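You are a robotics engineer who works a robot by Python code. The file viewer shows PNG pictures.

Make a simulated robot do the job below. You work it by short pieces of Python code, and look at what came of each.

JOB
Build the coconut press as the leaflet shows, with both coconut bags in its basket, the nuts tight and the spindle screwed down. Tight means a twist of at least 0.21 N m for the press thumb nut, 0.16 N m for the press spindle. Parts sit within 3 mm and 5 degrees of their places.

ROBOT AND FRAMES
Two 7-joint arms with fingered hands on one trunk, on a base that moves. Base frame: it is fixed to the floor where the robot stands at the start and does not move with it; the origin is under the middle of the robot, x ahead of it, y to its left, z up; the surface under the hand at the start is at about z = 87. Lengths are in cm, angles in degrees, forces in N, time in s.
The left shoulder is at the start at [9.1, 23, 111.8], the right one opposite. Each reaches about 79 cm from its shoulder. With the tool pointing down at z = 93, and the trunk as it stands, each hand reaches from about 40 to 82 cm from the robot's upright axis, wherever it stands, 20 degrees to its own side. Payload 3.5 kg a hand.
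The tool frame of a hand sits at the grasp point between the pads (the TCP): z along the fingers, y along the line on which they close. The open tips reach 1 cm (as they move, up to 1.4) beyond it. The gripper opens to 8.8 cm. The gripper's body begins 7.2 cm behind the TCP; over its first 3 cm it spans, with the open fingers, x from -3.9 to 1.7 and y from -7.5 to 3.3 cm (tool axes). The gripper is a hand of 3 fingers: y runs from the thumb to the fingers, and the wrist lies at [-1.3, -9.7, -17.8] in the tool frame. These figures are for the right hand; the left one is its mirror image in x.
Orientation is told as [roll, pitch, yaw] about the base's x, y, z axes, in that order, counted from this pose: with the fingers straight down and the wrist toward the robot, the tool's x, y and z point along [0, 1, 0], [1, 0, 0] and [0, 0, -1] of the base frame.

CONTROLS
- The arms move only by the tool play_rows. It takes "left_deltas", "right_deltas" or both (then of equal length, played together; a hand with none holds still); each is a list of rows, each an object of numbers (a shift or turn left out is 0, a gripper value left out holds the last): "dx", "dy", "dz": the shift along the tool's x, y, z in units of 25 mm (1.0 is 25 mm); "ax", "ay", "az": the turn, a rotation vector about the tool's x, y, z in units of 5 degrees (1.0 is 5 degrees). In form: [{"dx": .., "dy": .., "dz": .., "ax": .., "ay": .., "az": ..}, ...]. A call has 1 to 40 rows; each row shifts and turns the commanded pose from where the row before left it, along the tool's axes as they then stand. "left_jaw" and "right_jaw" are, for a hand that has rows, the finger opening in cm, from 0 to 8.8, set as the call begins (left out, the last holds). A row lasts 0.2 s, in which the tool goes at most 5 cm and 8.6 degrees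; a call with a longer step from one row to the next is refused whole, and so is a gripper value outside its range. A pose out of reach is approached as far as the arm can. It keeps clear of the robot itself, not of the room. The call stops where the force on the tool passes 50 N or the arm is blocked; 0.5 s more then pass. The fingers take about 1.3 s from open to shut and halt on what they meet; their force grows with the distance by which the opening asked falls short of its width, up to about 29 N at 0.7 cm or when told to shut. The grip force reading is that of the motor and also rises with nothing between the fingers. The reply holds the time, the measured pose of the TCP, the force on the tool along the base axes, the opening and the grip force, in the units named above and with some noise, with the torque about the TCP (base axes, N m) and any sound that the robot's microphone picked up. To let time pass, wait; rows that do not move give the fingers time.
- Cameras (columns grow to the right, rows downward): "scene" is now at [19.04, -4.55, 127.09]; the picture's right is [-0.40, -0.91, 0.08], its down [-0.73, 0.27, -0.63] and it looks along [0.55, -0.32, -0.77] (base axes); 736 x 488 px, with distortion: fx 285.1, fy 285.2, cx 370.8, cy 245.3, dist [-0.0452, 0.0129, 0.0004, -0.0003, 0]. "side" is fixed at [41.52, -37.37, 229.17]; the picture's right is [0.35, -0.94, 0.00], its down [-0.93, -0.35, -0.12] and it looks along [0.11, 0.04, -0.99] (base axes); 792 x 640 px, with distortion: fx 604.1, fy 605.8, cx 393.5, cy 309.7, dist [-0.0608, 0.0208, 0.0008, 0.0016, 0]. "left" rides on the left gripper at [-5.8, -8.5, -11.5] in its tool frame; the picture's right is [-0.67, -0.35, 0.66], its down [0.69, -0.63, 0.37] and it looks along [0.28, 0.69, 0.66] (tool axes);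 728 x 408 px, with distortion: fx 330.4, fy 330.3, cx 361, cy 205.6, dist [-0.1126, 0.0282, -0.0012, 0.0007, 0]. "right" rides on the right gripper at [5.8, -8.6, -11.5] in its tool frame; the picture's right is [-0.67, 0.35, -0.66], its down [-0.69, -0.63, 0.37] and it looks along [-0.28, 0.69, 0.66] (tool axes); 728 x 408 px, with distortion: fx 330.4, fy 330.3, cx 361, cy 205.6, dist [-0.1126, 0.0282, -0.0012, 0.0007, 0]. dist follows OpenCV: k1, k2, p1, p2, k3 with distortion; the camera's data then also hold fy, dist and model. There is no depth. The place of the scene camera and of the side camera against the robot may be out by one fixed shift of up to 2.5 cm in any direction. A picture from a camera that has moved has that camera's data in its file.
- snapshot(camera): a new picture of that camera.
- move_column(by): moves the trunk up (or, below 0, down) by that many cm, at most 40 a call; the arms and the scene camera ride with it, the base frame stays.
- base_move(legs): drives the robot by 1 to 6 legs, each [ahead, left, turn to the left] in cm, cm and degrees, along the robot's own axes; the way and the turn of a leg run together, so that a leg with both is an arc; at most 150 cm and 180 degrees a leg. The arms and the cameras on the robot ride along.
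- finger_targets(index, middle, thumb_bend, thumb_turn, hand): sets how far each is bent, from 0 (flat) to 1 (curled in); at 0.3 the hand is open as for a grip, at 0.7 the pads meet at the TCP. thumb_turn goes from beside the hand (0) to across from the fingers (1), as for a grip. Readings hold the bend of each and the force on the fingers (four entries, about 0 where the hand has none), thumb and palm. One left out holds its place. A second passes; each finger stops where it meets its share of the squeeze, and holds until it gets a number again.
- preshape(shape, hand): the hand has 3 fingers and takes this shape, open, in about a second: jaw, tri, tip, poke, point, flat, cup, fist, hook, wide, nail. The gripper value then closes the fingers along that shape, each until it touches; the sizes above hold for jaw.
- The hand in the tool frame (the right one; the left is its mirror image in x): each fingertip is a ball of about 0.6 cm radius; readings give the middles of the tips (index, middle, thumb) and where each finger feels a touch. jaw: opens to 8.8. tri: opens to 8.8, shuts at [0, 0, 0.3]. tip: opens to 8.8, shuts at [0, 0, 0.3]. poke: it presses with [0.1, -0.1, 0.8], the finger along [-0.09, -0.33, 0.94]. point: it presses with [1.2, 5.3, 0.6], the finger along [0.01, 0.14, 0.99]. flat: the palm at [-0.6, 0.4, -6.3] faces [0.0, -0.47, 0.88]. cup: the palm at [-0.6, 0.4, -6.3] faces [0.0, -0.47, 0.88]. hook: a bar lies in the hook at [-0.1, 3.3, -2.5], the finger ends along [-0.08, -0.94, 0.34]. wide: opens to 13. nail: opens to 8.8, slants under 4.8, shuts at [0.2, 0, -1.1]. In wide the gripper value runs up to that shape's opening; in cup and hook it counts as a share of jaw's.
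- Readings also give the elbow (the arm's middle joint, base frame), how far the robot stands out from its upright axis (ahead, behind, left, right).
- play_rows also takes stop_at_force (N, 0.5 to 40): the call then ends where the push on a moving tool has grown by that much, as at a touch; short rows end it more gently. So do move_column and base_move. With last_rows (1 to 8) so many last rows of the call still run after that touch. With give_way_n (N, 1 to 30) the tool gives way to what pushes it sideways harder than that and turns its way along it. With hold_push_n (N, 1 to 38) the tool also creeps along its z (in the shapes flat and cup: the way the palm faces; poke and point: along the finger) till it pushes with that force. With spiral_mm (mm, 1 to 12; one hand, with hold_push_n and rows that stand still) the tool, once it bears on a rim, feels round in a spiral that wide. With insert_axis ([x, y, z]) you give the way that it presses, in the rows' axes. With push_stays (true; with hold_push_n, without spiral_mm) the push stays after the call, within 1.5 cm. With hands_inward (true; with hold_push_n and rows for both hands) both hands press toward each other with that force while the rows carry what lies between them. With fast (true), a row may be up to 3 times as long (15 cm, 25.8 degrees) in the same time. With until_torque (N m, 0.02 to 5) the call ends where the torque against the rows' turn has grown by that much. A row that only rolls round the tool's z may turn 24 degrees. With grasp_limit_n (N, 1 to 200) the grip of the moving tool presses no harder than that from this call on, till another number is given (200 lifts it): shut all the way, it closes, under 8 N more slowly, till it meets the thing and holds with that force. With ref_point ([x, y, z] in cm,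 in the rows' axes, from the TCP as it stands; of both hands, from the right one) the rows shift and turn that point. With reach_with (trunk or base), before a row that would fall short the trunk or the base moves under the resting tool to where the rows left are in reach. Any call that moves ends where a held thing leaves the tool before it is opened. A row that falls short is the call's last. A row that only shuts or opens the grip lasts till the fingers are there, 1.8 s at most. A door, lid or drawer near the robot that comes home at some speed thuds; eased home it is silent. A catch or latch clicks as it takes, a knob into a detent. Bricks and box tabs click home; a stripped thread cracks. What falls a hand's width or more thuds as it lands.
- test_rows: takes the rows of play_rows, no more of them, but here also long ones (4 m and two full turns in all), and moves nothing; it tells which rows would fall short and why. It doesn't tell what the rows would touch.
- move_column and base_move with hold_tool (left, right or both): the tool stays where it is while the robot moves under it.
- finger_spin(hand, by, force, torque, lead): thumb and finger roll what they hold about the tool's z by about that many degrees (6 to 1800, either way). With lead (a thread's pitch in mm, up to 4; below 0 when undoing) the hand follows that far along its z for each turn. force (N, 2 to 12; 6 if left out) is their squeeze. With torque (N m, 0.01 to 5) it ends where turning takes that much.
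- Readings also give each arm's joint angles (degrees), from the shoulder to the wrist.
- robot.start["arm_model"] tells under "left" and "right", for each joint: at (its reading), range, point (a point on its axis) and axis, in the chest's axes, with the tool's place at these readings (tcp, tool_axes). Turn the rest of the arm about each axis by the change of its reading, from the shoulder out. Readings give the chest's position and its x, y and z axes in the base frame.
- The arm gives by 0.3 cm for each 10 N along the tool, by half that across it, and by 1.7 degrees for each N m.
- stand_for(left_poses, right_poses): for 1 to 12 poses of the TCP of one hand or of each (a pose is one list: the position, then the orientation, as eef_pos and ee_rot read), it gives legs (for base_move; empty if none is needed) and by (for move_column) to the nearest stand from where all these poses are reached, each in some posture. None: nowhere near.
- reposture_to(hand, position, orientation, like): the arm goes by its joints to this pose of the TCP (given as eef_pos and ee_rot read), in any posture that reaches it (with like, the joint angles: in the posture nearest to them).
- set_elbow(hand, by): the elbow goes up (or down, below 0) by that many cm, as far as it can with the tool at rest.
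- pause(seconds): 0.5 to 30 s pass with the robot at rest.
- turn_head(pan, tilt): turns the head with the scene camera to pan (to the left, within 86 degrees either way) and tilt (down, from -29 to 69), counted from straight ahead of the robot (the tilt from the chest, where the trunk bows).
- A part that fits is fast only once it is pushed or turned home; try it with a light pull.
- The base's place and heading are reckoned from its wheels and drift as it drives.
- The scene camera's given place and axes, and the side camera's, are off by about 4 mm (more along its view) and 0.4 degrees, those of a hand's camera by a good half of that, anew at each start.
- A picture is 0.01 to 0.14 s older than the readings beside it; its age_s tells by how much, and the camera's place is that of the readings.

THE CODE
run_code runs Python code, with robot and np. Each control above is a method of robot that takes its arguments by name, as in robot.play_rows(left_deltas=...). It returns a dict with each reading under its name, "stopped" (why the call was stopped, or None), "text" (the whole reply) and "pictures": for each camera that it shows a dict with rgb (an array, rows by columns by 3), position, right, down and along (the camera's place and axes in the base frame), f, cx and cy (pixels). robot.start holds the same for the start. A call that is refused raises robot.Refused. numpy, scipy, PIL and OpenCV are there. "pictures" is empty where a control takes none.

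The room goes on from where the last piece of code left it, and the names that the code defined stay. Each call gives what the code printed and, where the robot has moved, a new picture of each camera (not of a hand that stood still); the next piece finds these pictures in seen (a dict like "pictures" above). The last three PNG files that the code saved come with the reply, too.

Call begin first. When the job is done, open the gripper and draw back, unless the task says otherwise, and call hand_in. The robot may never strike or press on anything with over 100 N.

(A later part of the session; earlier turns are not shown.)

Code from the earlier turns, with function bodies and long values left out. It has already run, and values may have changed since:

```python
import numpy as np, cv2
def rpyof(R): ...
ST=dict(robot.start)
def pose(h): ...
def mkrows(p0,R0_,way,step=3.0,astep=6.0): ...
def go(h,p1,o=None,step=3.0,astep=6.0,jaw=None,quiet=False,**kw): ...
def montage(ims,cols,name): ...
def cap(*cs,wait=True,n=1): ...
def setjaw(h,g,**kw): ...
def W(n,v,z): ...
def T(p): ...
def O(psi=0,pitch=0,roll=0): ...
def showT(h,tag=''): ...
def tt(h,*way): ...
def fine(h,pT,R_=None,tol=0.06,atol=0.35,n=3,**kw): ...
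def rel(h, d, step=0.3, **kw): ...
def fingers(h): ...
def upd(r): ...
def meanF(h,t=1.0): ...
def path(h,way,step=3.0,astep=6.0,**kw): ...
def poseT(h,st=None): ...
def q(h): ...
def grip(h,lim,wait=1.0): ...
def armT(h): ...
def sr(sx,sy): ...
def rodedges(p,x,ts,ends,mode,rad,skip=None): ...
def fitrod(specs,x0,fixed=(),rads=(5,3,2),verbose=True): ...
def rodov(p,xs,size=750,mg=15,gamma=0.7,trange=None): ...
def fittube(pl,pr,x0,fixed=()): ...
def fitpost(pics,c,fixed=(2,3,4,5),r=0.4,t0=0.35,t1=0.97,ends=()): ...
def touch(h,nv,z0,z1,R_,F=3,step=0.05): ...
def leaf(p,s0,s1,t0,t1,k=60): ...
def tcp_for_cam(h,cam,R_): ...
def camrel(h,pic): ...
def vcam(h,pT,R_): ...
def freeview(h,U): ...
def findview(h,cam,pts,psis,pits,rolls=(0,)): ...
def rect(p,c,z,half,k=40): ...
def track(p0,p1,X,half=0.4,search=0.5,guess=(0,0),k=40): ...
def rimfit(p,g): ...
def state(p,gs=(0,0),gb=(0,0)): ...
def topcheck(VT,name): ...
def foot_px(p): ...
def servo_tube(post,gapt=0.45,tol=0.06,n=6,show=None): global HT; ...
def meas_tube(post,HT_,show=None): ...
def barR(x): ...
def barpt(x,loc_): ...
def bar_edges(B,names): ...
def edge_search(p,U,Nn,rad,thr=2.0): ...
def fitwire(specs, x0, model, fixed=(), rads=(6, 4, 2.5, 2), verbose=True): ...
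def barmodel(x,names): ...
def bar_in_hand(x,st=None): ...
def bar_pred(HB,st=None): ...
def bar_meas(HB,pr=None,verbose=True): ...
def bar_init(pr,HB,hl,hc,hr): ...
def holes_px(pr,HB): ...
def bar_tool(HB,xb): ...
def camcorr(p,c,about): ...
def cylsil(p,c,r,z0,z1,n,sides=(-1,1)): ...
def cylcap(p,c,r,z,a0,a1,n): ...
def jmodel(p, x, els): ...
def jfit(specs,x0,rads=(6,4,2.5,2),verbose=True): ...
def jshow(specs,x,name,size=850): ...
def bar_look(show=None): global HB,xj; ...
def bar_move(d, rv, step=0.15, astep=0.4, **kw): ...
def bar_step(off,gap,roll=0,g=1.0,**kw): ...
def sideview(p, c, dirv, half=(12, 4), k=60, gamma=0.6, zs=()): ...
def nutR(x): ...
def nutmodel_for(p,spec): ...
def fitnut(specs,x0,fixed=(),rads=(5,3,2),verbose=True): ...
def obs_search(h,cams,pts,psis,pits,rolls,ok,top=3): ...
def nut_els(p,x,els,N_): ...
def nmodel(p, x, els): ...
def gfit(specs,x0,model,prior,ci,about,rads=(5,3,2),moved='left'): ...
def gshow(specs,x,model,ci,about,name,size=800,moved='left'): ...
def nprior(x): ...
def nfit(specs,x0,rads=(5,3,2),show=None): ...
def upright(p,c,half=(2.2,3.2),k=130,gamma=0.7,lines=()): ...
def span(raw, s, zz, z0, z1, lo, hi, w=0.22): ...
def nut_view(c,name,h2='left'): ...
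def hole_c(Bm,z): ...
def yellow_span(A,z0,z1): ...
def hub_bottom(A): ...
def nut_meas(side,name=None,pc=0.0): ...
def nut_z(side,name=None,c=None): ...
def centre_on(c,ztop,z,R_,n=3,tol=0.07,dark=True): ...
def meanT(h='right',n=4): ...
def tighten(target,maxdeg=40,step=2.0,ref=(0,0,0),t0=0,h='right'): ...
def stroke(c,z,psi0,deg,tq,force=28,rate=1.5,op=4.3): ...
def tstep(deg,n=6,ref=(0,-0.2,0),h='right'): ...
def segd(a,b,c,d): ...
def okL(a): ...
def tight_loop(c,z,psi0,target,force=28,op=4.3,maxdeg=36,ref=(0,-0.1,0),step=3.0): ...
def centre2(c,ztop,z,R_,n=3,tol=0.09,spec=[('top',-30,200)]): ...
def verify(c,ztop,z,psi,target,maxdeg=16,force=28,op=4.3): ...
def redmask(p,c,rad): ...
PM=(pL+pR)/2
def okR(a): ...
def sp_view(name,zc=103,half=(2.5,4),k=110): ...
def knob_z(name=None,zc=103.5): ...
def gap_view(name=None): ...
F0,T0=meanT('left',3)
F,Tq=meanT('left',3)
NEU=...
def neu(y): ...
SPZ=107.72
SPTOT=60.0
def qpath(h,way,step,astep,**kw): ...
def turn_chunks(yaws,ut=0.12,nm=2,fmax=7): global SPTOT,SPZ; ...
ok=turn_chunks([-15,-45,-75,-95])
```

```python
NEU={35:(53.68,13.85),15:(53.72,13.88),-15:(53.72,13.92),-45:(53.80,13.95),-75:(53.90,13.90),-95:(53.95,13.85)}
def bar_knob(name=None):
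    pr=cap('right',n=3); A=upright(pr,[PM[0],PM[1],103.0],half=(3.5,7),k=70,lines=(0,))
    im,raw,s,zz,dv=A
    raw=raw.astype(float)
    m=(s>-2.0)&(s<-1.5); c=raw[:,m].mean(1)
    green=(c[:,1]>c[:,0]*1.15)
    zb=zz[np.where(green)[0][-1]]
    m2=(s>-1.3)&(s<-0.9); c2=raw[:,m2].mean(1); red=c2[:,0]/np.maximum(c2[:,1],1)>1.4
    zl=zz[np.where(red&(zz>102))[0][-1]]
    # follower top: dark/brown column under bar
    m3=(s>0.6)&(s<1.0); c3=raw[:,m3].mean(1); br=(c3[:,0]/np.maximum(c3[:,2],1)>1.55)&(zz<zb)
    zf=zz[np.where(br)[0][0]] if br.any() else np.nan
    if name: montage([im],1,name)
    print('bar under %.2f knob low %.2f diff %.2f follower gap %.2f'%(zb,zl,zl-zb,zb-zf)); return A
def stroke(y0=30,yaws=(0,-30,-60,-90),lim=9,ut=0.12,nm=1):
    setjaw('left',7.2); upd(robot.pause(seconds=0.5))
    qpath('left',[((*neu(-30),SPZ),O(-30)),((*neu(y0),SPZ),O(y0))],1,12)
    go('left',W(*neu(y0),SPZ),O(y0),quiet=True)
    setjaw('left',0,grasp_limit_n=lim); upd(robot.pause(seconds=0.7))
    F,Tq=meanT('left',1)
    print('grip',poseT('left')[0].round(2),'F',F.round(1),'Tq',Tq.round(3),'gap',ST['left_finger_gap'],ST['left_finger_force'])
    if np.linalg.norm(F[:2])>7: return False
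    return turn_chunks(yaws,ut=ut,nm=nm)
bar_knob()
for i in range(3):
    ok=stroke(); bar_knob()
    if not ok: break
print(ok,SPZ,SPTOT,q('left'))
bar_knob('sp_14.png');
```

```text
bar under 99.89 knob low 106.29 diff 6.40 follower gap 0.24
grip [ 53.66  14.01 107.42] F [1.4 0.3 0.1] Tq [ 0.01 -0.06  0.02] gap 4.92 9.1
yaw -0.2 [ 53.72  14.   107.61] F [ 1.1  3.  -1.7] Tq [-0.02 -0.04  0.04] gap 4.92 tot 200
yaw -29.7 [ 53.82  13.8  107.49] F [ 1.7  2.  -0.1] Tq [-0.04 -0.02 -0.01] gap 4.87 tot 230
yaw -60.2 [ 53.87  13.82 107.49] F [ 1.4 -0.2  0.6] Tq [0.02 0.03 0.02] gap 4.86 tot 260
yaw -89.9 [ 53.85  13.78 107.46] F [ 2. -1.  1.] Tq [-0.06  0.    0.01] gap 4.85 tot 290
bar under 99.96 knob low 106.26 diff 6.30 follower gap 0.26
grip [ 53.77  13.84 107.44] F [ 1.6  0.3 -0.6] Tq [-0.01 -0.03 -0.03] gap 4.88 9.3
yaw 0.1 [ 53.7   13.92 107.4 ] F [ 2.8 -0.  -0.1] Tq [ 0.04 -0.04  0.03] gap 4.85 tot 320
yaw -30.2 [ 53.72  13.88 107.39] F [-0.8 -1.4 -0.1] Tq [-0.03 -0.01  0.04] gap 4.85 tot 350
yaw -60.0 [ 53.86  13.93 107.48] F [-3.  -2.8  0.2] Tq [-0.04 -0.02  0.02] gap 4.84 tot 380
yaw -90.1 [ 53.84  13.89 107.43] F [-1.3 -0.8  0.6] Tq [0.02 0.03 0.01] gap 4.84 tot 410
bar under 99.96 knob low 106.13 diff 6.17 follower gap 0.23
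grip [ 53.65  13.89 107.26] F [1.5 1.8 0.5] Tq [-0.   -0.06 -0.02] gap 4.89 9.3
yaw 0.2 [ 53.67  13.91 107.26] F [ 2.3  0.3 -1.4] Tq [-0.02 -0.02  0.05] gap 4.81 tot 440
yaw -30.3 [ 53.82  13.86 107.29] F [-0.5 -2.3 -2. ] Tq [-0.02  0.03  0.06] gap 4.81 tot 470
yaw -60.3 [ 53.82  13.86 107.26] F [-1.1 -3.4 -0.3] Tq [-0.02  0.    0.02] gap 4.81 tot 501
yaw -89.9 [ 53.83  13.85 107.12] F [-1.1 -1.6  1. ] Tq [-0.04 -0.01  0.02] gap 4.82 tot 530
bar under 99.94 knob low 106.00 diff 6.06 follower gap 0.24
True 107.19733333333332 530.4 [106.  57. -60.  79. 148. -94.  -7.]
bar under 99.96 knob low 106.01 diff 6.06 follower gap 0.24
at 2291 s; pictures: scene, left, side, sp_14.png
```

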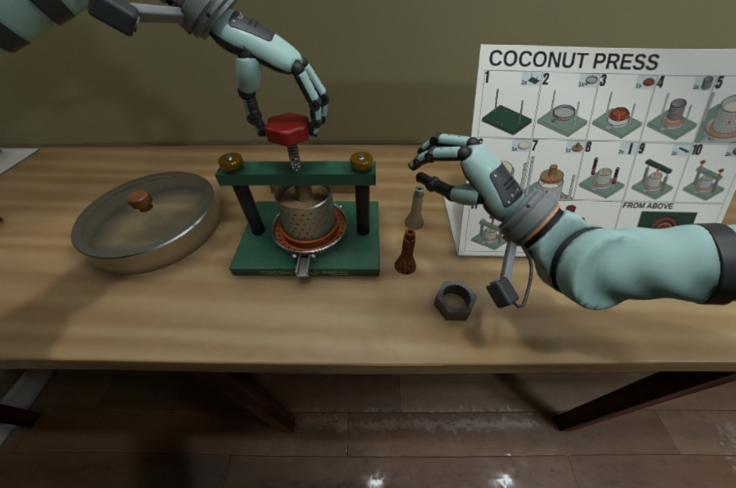

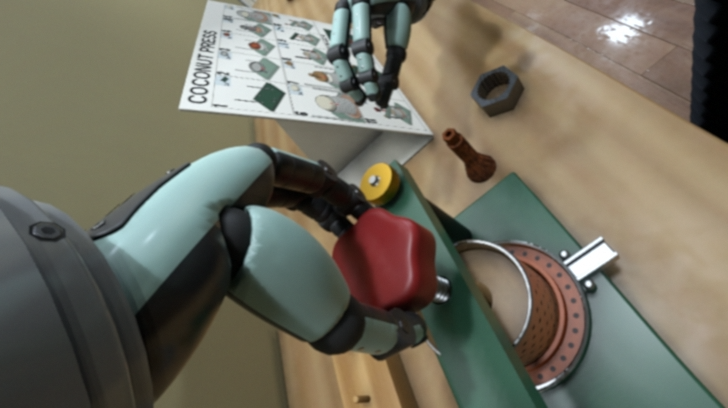

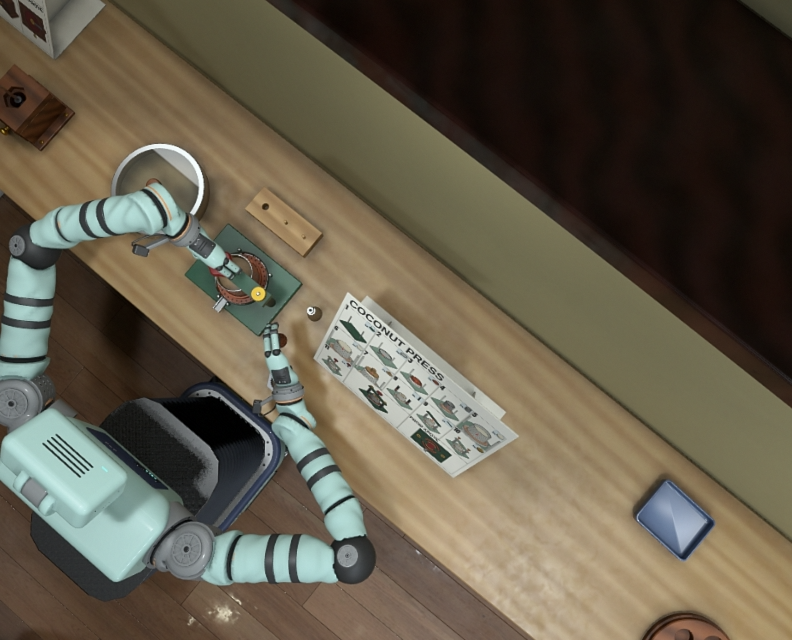

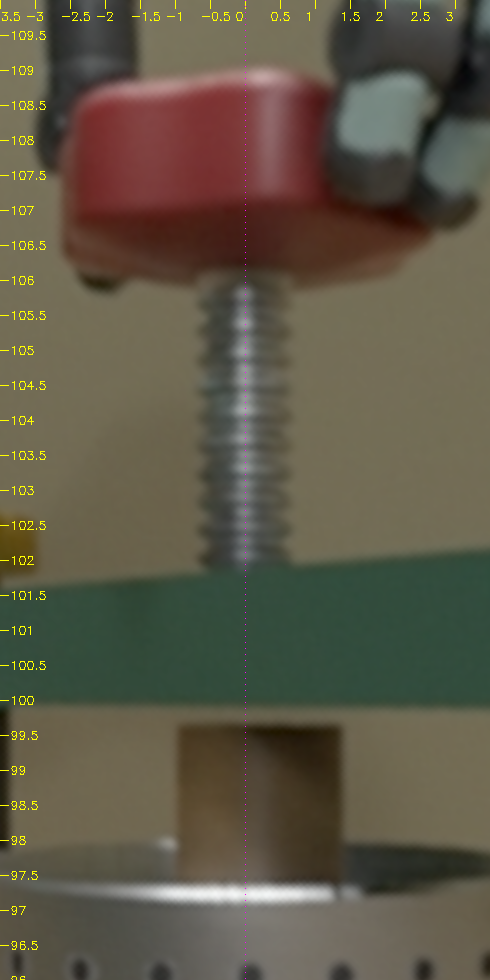

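```python
NEU={35:(53.75,13.92),15:(53.75,13.92),-15:(53.76,13.90),-45:(53.78,13.86),-75:(53.82,13.82),-95:(53.86,13.80)}
for i in range(5):
    ok=stroke(yaws=(-10,-50,-90)); bar_knob()
    print('  chest',T(ST['chest_position']).round(1) if 'chest_position' in ST else [k for k in ST if 'chest' in k],'right',poseT('right')[0].round(2))
    if not ok: break
print(ok,SPZ,SPTOT,q('left'))
bar_knob('sp_15.png');
```

```text
grip [ 53.81  14.09 107.18] F [ 0.5  0.6 -0.2] Tq [ 0.02 -0.    0.01] gap 4.84 9.5
yaw -10.1 [ 53.79  14.   107.2 ] F [ 2.9 -0.5  0.8] Tq [0.04 0.01 0.04] gap 4.84 tot 570
yaw -49.8 [ 53.72  13.65 107.08] F [ 4.3 -0.4 -0.6] Tq [-0.04 -0.06  0.03] gap 4.83 tot 610
yaw -89.8 [ 53.85  13.72 107.12] F [ 2.  -2.3 -0.3] Tq [ 0.02 -0.06  0.05] gap 4.92 tot 650
bar under 99.96 knob low 105.89 diff 5.93 follower gap 0.24
  chest ['chest position', 'chest axes'] right [ 48.86  -2.04 103.54]
grip [ 53.76  14.05 107.  ] F [ 2.2  1.7 -0.3] Tq [-0.   -0.03 -0.02] gap 4.89 9.1
yaw -10.5 [ 53.74  13.93 107.09] F [6.2 1.1 0. ] Tq [ 0.02 -0.02  0.02] gap 5.03 tot 691
yaw -49.8 [ 53.95  13.85 106.97] F [ 4.5 -1.1  0.9] Tq [-0.04 -0.04  0.02] gap 4.86 tot 730
yaw -90.0 [ 53.84  13.7  106.81] F [ 5.1 -2.7  0.5] Tq [-0.04  0.01  0.04] gap 4.8 tot 770
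bar under 99.96 knob low 105.76 diff 5.80 follower gap 0.27
  chest ['chest position', 'chest axes'] right [ 48.78  -2.21 103.45]
grip [ 53.72  14.09 106.96] F [ 0.4  1.1 -0.1] Tq [0.   0.   0.03] gap 4.88 9.5
yaw -10.5 [ 53.87  13.92 106.81] F [3.3 2.5 1.7] Tq [-0.   -0.03  0.07] gap 4.86 tot 811
yaw -49.8 [ 53.92  13.79 106.77] F [5.9 1.1 1. ] Tq [-0.   -0.02  0.03] gap 4.82 tot 850
yaw -90.1 [ 53.75  13.64 106.81] F [ 5.  -0.7  0.4] Tq [ 0.   -0.04  0.05] gap 4.78 tot 891
bar under 99.96 knob low 105.63 diff 5.67 follower gap 0.26
  chest ['chest position', 'chest axes'] right [ 48.87  -2.01 103.45]
grip [ 53.79  13.89 106.95] F [ 0.3 -0.4  1. ] Tq [0.04 0.   0.  ] gap 4.87 9.4
yaw -9.8 [ 53.71  13.82 106.77] F [3.2 0.7 3.8] Tq [ 0.03 -0.05  0.01] gap 4.86 tot 930
yaw -50.1 [ 53.83  13.88 106.75] F [0.  0.5 5.6] Tq [-0.03 -0.03  0.  ] gap 4.87 tot 971
yaw -90.2 [ 53.85  13.81 106.58] F [0.1 0.1 5.1] Tq [-0.02  0.02  0.06] gap 4.88 tot 1011
bar under 99.94 knob low 105.49 diff 5.54 follower gap 0.26
  chest ['chest position', 'chest axes'] right [ 48.72  -2.07 103.54]
grip [ 53.78  14.05 106.56] F [-0.3  0.6  0.2] Tq [-0.03  0.01  0.01] gap 4.84 8.8
yaw -10.3 [ 53.8   13.89 106.75] F [ 2.5 -0.   0.5] Tq [ 0.   -0.01  0.07] gap 4.83 tot 1051
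yaw -49.8 [ 53.83  13.79 106.54] F [2.9 1.  1.1] Tq [-0.04 -0.01  0.  ] gap 4.82 tot 1090
yaw -89.7 [ 53.89  13.75 106.63] F [ 2.8 -2.5  0.5] Tq [-0.01 -0.    0.05] gap 4.87 tot 1130
bar under 99.96 knob low 105.39 diff 5.43 follower gap 0.27
  chest ['chest position', 'chest axes'] right [ 48.77  -1.91 103.4 ]
True 106.53088888888885 1130.2 [104.  57. -59.  80. 147. -94.  -6.]
bar under 99.96 knob low 105.36 diff 5.40 follower gap 0.27
at 2369 s; pictures: scene, left, side, sp_15.png
```

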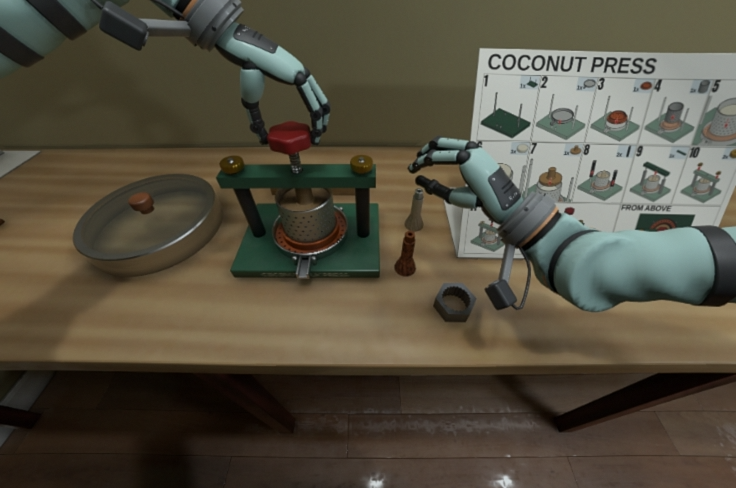

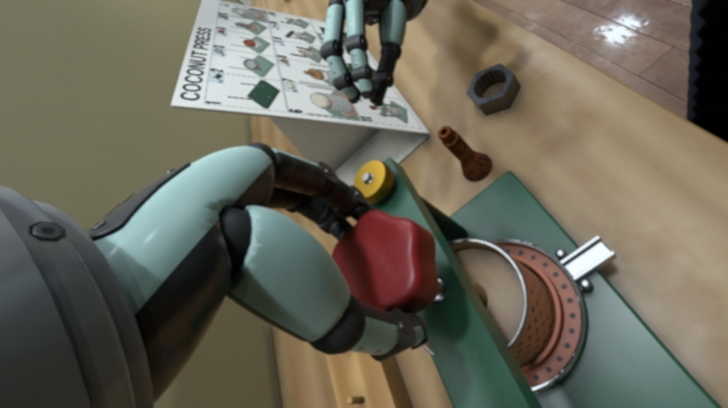

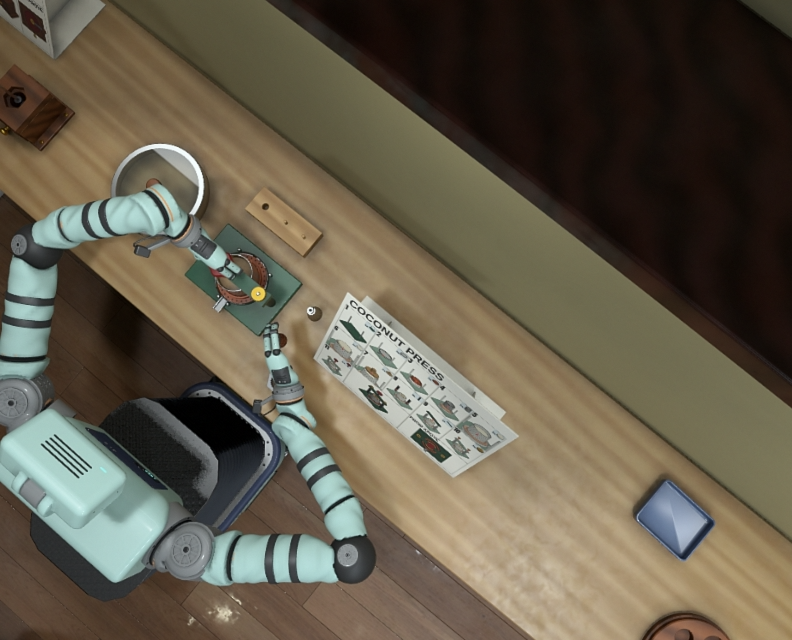

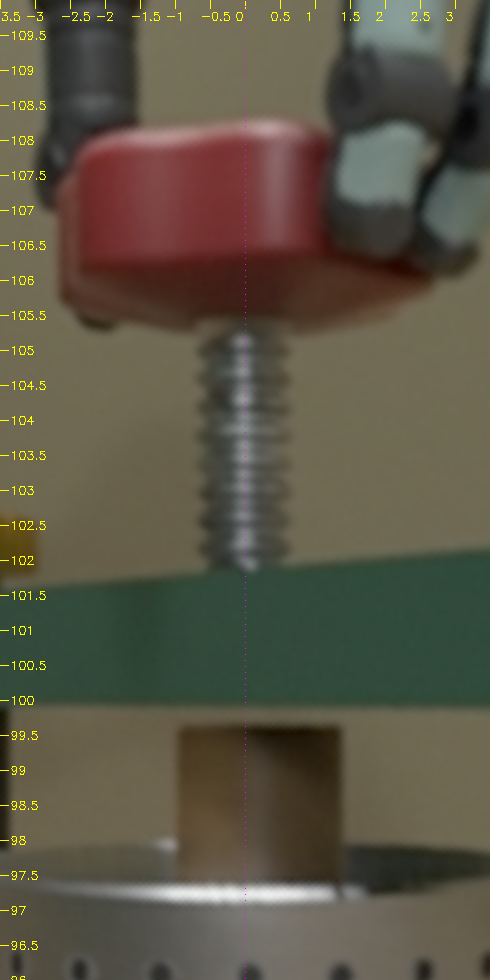

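```python
NEU={35:(53.76,13.9),15:(53.80,13.92),-15:(53.86,13.92),-45:(53.88,13.88),-75:(53.92,13.82),-95:(53.95,13.76)}
for i in range(3):
    ok=stroke(yaws=(-10,-50,-90)); bar_knob()
    if not ok: break
print(ok,SPZ,SPTOT,q('left'))
bar_knob('sp_16.png');
```

```text
grip [ 53.68  13.93 106.53] F [0.6 0.4 0.8] Tq [ 0.   -0.01 -0.01] gap 4.95 8.8
yaw -10.0 [ 53.86  13.9  106.5 ] F [ 0.2  0.9 -0.2] Tq [-0.03  0.    0.05] gap 4.91 tot 1170
yaw -49.9 [ 53.86  13.85 106.45] F [ 2.1 -1.5  1.1] Tq [-0.05 -0.03  0.06] gap 4.89 tot 1210
yaw -89.9 [ 53.88  13.68 106.45] F [-1.  -1.6  1.6] Tq [-0.01 -0.01  0.04] gap 4.89 tot 1250
bar under 99.94 knob low 105.26 diff 5.31 follower gap 0.24
grip [ 53.77  13.91 106.41] F [0.4 0.3 0.6] Tq [-0.02  0.    0.  ] gap 4.84 8.6
yaw -10.2 [ 53.83  13.91 106.36] F [-1.2 -0.8  0.9] Tq [ 0.06 -0.03  0.04] gap 4.84 tot 1290
yaw -49.8 [ 53.73  13.91 106.27] F [-1.  -3.   2.5] Tq [-0.02  0.    0.04] gap 4.87 tot 1330
yaw -90.1 [ 54.02  13.78 106.37] F [-3.7  0.  -0.1] Tq [-0.07  0.01  0.05] gap 4.86 tot 1370
bar under 99.96 knob low 105.11 diff 5.16 follower gap 0.26
grip [ 53.6   13.95 106.12] F [-0.1  1.3  0.2] Tq [-0.   -0.03  0.  ] gap 4.92 8.9
yaw -10.0 [ 53.81  13.84 106.1 ] F [-3.   1.3  0.6] Tq [0.01 0.04 0.04] gap 4.86 tot 1410
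   !! stopped in row 7 (left hand): the torque grew by the amount asked; the commanded pose is now the measured one []
yaw -42.3 [ 53.82  13.87 106.14] F [-2.5 -1.   0.5] Tq [-0.02  0.04  0.26] gap 4.82 tot 1442
bar under 99.96 knob low 105.07 diff 5.11 follower gap 0.29
False 106.18411111111105 1442.3 [113.  65. -72. 100. 116. -77.  48.]
bar under 99.96 knob low 105.06 diff 5.10 follower gap 0.30
at 2413 s; pictures: scene, left, side, sp_16.png
```

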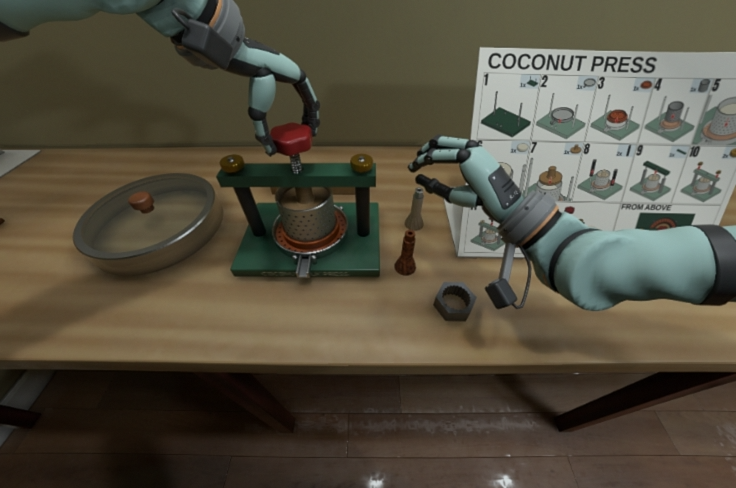

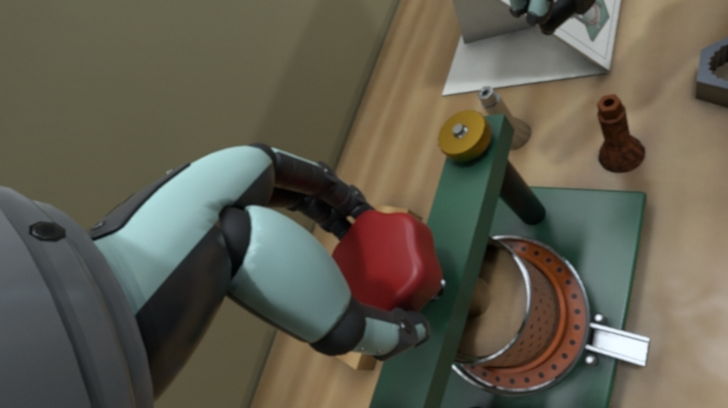

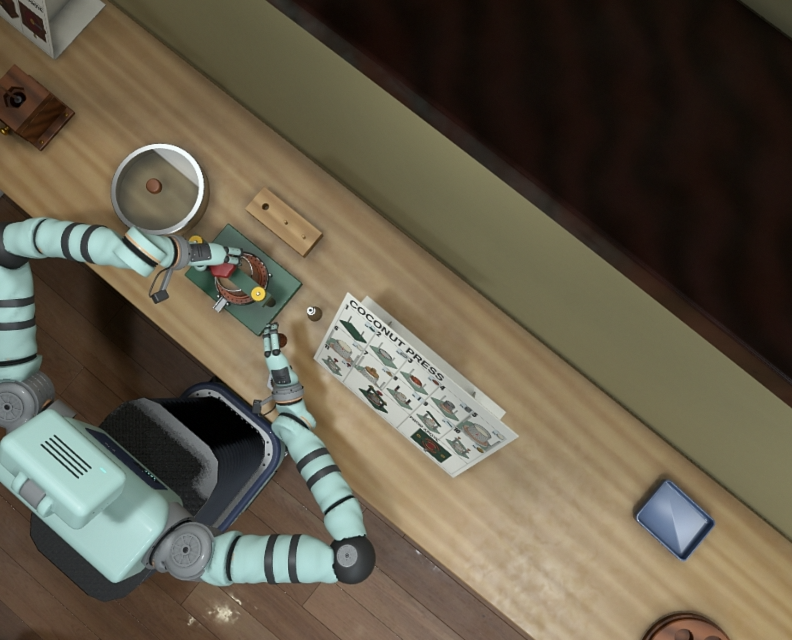

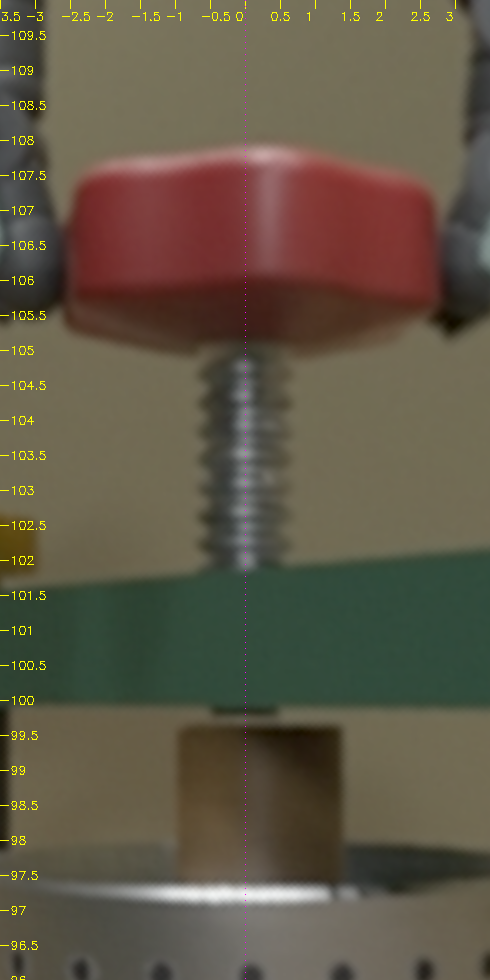

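```python
ts=[];Fs=[]
for i in range(10):
    f,t=meanF('left',0.5); ts.append(t); Fs.append(f)
print(np.round(np.array(ts)[:,2],2),np.mean(ts,0).round(3),np.mean(Fs,0).round(1)); fingers('left'); showT('left')
pr=cap('right',n=6); A=upright(pr,[PM[0],PM[1],99.7],half=(2.5,1.5),k=180,lines=())
montage([A[0]],1,'sp_17.png')
```

```text
[0.23 0.21 0.19 0.24 0.2  0.19 0.24 0.2  0.21 0.21] [0.01 0.02 0.21] [-2.7 -0.8 -0.1]
   gap 4.78 gf 9.9 ff [3.0, 4.8, 0.0, 0.0, 9.3, 0.0] tips [[-0.72, 3.0, 0.32], [0.68, 2.94, 0.36], [0.05, -3.24, 0.28]] touch [[-0.6, 2.75, 0.41], [0.57, 2.6, 0.41], [0.02, -2.81, 0.28]]
 left T [ 53.8   13.87 106.15] rot [  0.4   0.1 -42.4] F [-2.9 -0.4 -1.2] Tq [0.02 0.02 0.21] gap 4.78 gf 9.9 elb [ 33.  46. 119.] stop None
at 2418 s; pictures: scene, side, sp_17.png
```

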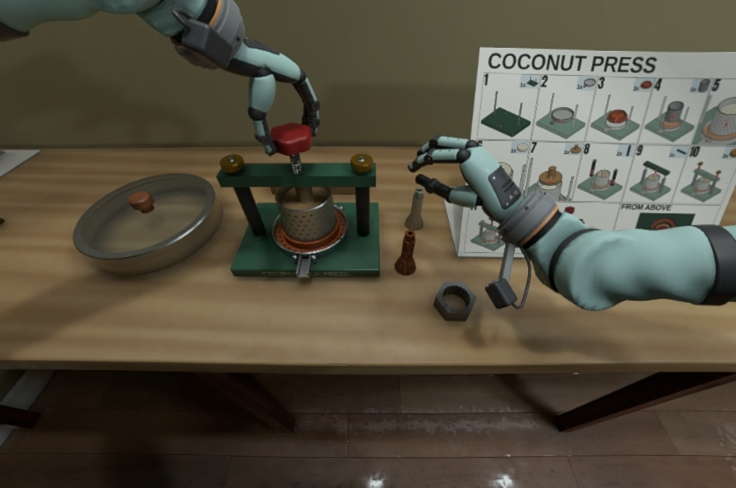

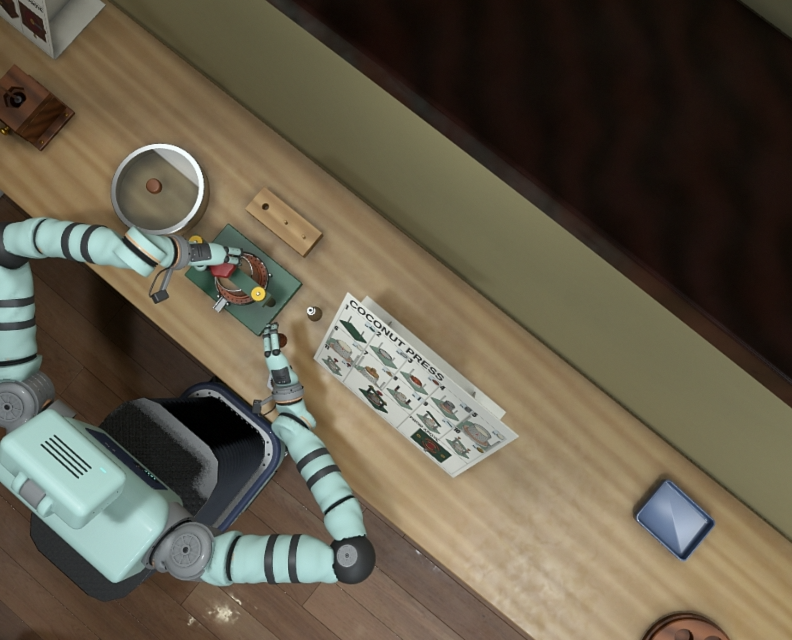

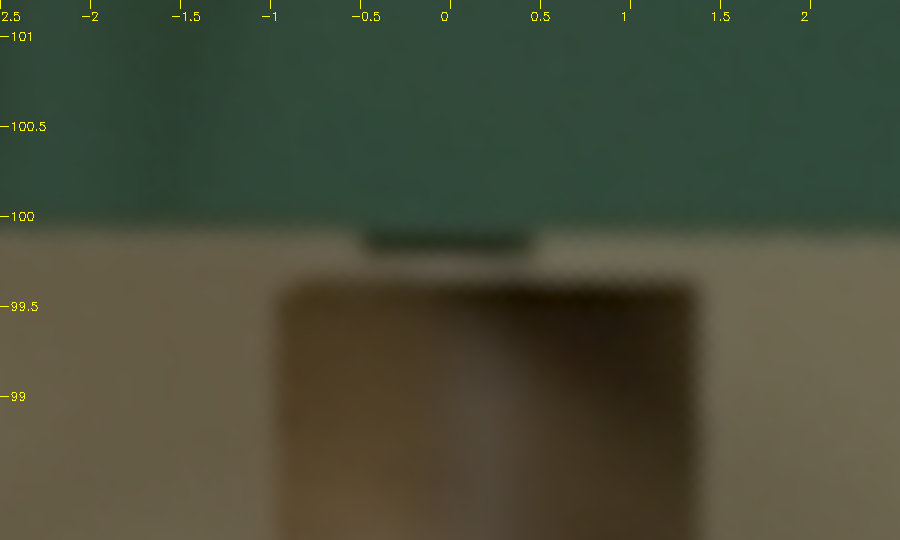

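```python
setjaw('left',0,grasp_limit_n=13); upd(robot.pause(seconds=0.7)); fingers('left')
F,Tq=meanT('left',6); print(F.round(1),Tq.round(3))
t=Tq[2]
for i in range(6):
    if t>0.232: break
    t=tstep(1.0,6,ref=(0,0,0),h='left')
fingers('left'); bar_knob()
```

```text
gap 4.73 gf 12.6 ff [5.6, 6.5, 0.1, 0.1, 12.5, 0.1] tips [[-0.72, 3.0, 0.32], [0.68, 2.94, 0.36], [0.05, -3.24, 0.28]] touch [[-0.59, 2.53, 0.44], [0.63, 2.62, 0.35], [-0.01, -2.8, 0.3]]
[-2.4 -1.4 -0.1] [0.01 0.02 0.21]
+1.0 yaw -43.2 [0.23 0.2  0.22 0.21 0.21 0.25 0.25] mean 0.224 F [-3.2  0.4  0.1] []
+1.0 yaw -44.2 [0.2  0.24 0.17 0.19 0.16 0.15 0.21] mean 0.189 F [-3.2  0.4  0.9] []
+1.0 yaw -45.5 [0.24 0.27 0.25 0.27 0.27 0.22 0.24] mean 0.251 F [-1.9  0.6  0.8] []
   gap 4.72 gf 13.1 ff [4.9, 6.4, 0.1, 0.0, 12.8, 0.0] tips [[-0.85, 2.97, 0.42], [0.7, 2.94, 0.27], [-0.04, -3.17, 0.26]] touch [[-0.59, 2.69, 0.43], [0.65, 2.44, 0.36], [-0.02, -2.86, 0.23]]
bar under 99.96 knob low 105.06 diff 5.10 follower gap 0.29
at 2434 s; pictures: scene, left, side
```

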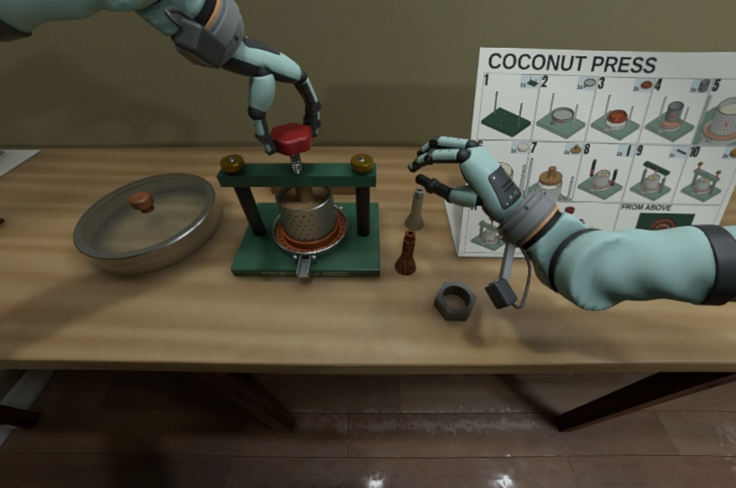

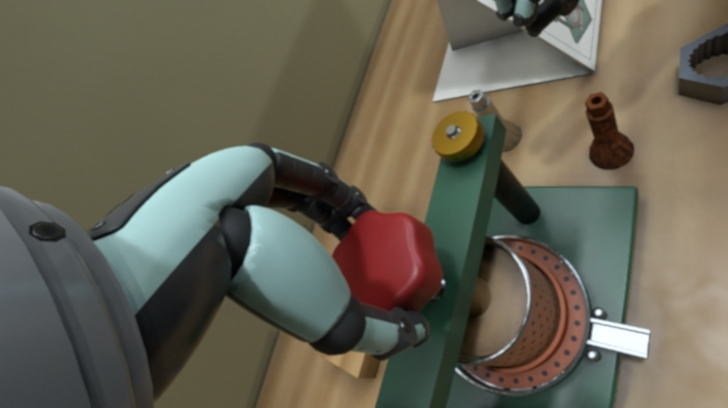

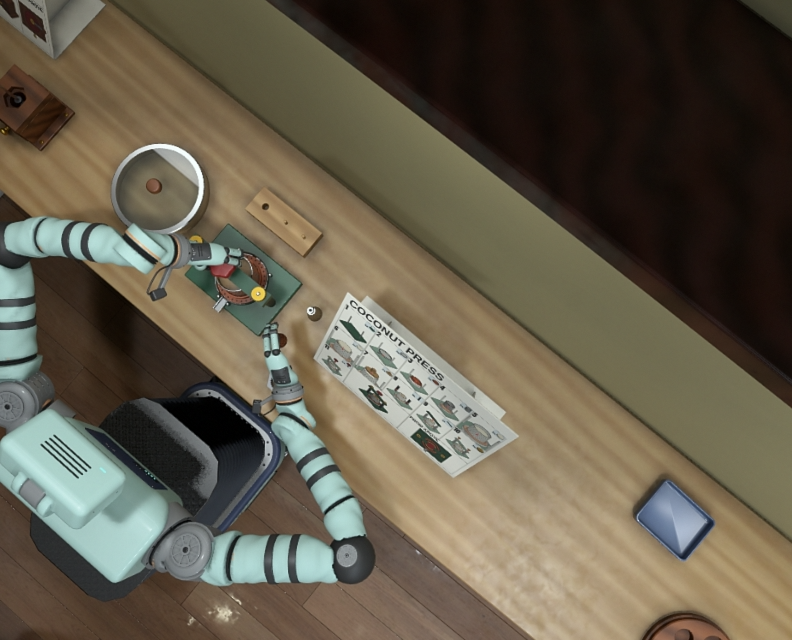

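```python
F,Tq=meanT('left',8); print('steady',F.round(1),Tq.round(3))
K0=bar_knob()
setjaw('left',0,grasp_limit_n=5); upd(robot.pause(seconds=0.5))
setjaw('left',7.4); upd(robot.pause(seconds=0.7)); fingers('left')
F,Tq=meanT('left',8); print('free',F.round(1),Tq.round(3))
rel('left',(0,0,7),step=1.0)
K1=bar_knob('sp_18.png')
print('view dir',K1[4])
```

```text
steady [-1.8  0.3  0.8] [-0.   -0.01  0.23]
bar under 99.96 knob low 105.06 diff 5.10 follower gap 0.29
   gap 7.51 gf 0.1 ff [0.1, 0.1, 0.0, 0.1, 0.0, 0.0] tips [[-0.72, 4.29, 0.37], [0.7, 4.14, 0.42], [-0.02, -4.39, 0.31]] touch None
free [0.  0.  0.1] [0.01 0.01 0.  ]
 left T [ 53.98  13.87 113.27] rot [  0.5   0.1 -45.9] F [-0.5 -0.1 -0.3] Tq [ 0.   -0.01  0.01] gap 7.53 gf 0.1 elb [ 33.  45. 122.] stop None
bar under 99.96 knob low 105.03 diff 5.07 follower gap 0.30
view dir [ 0.74 -0.67]
at 2448 s; pictures: scene, left, side, sp_18.png
```

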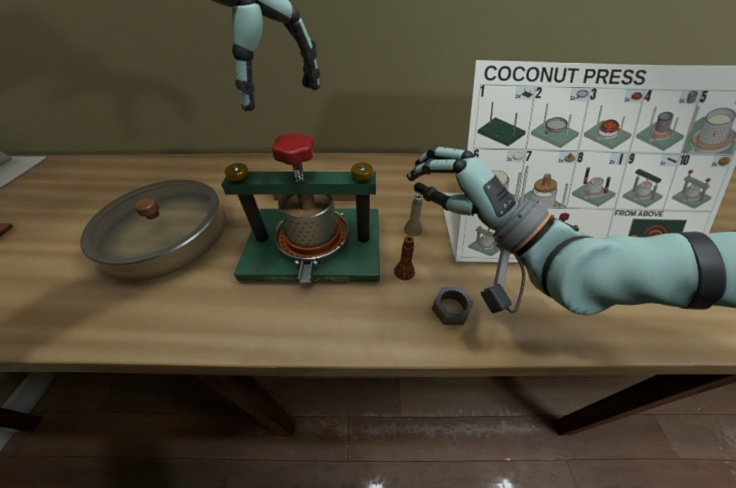

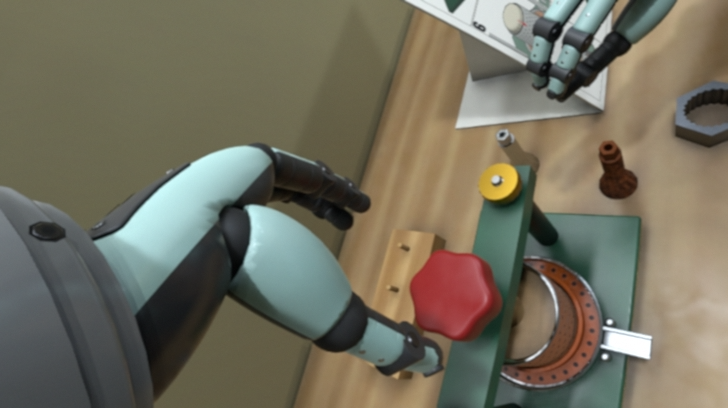

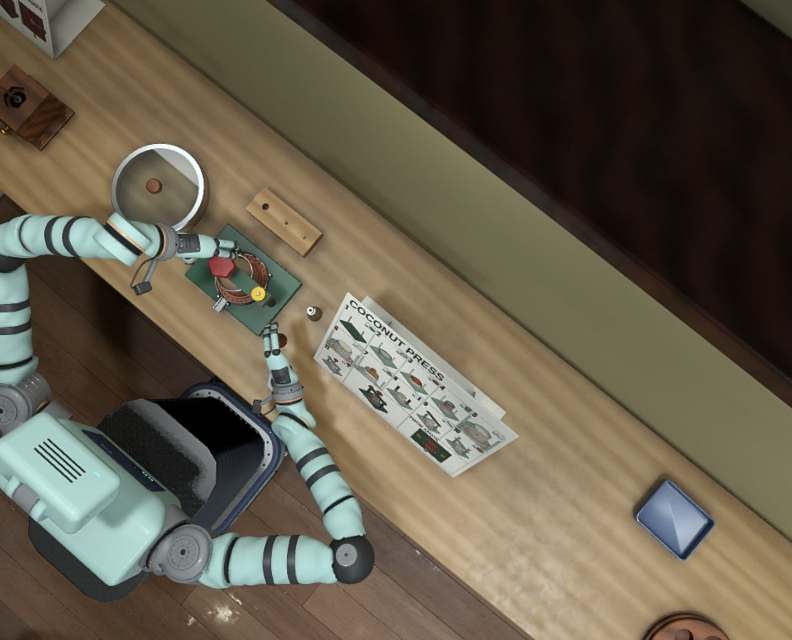

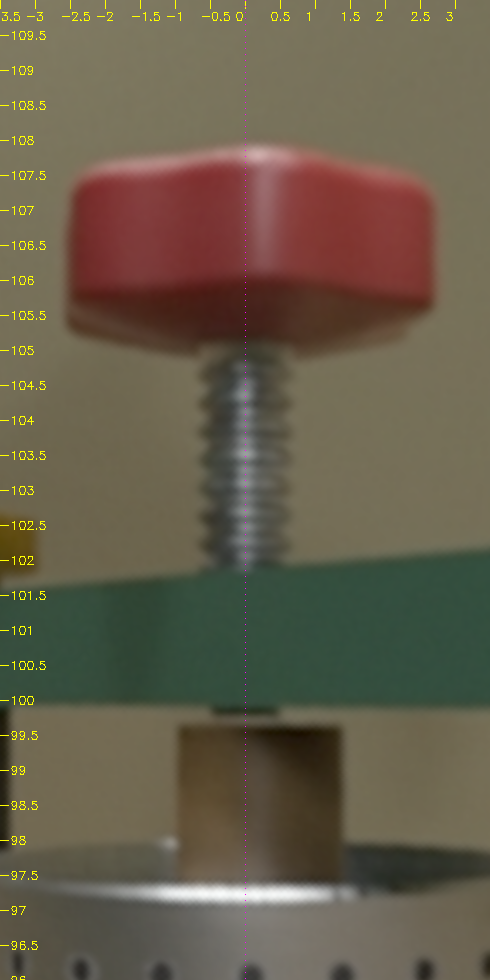

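View /workdir/runs/start0/lf_a.png

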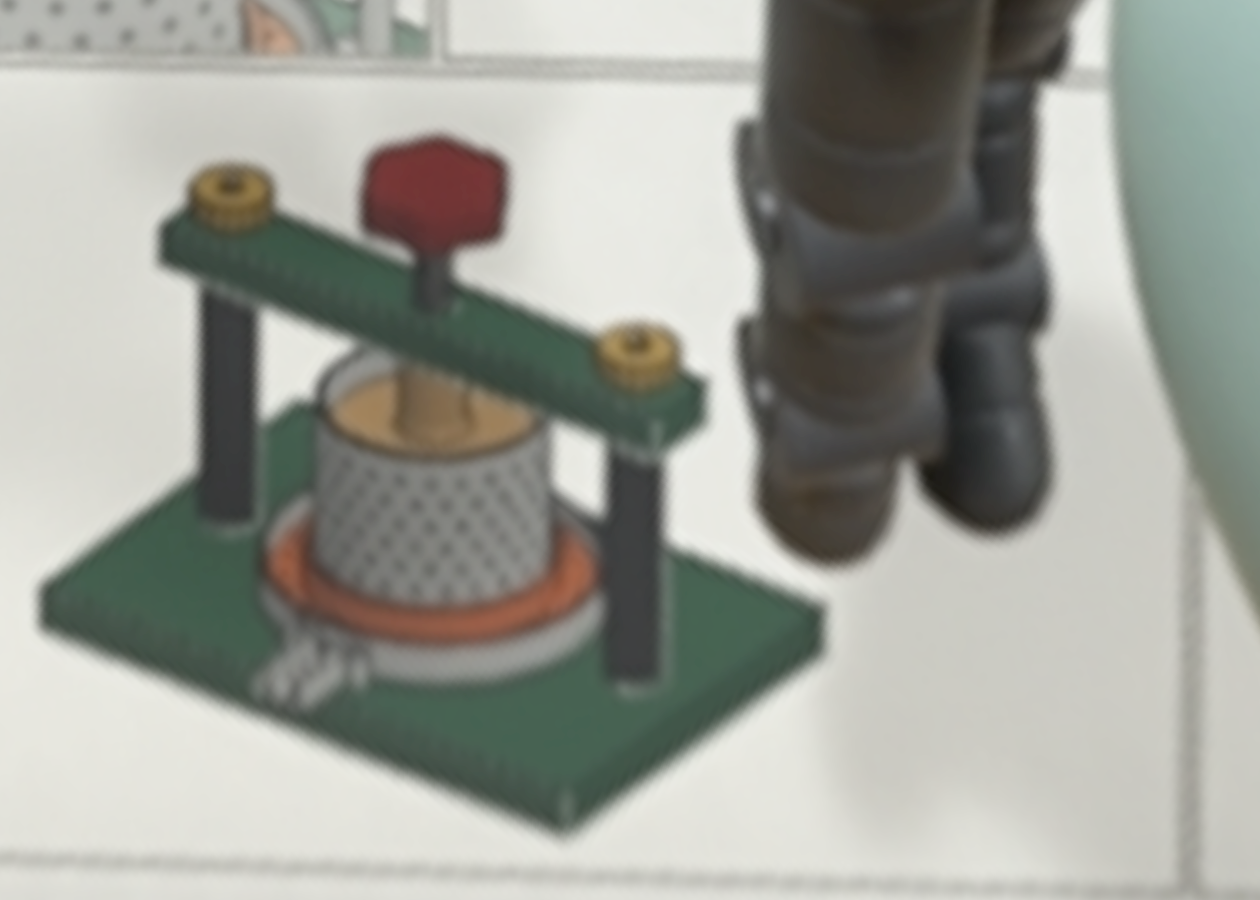

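View /workdir/runs/start0/lf_b.png

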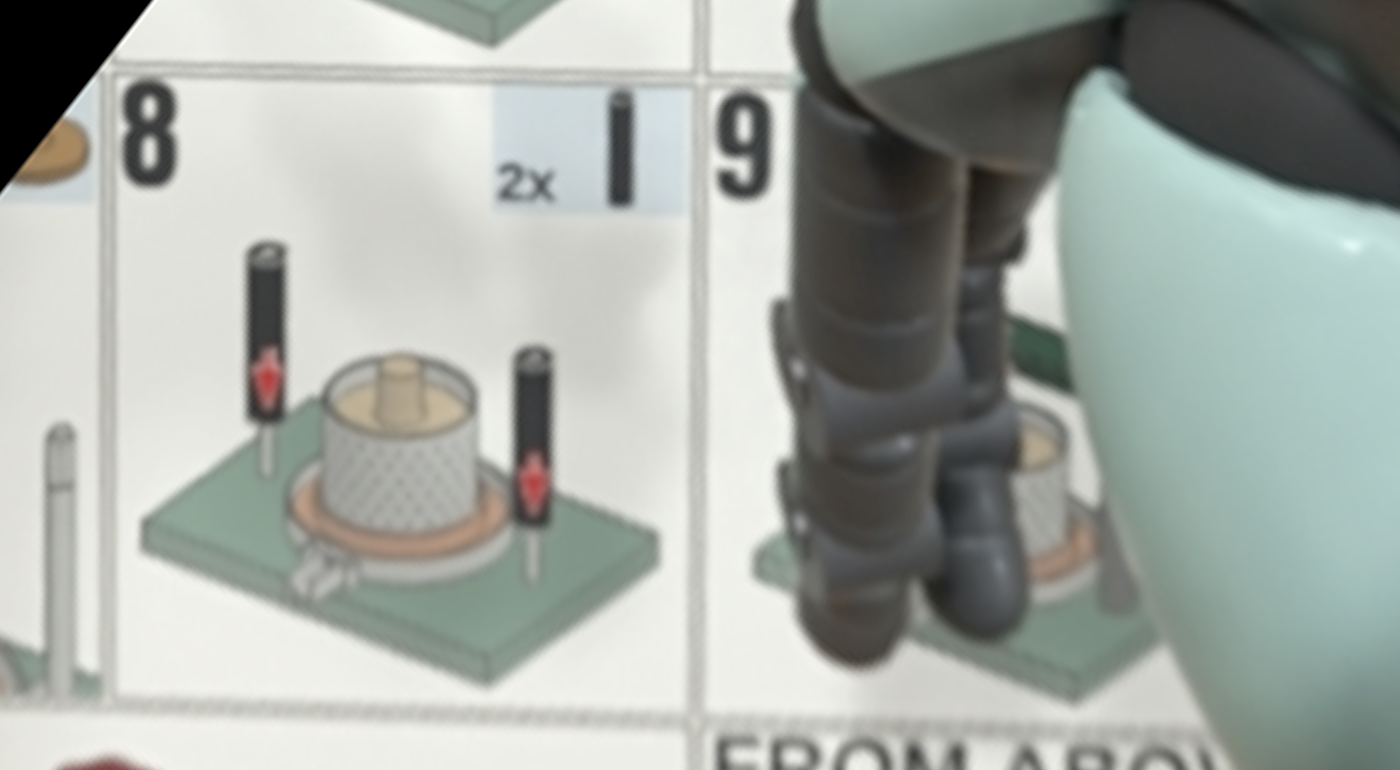

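```python
print(tt('left',((45,25,113),O(-64)),((45,25,100),O(-64))))
r=path('left',[((45,25,113.3),O(-64))],step=2.5)
setjaw('left',2.0)
r=path('left',[((45,25,100),O(-64))],step=1.5,stop_at_force=8)
pl,pr=cap('left','right',n=6)
Al=upright(pl,[PM[0],PM[1],99.0],half=(6.5,9.5),k=50,lines=(0,)); Ar=upright(pr,[PM[0],PM[1],99.0],half=(6.5,9.5),k=50,lines=(0,))
montage([Al[0],Ar[0]],2,'fin_1.png'); print(Al[4],Ar[4],T(pl['position']))
```

```text
every row is in reach
 left T [ 44.94  25.12 113.2 ] rot [ -0.3  -0.4 -63.9] F [-0.1  0.4 -0.1] Tq [-0.02  0.    0.  ] gap 7.53 gf 0.0 elb [ 25.  55. 121.] stop None
 left T [45.32 25.13 99.98] rot [ -0.3   0.  -64. ] F [ 1.   1.1 -1.3] Tq [0.03 0.01 0.02] gap 1.89 gf 0.1 elb [ 24.  57. 116.] stop None
[-0.68 -0.73] [ 0.74 -0.68] [ 36.15  30.26 111.63]
at 2458 s; pictures: scene, left, side, fin_1.png
```

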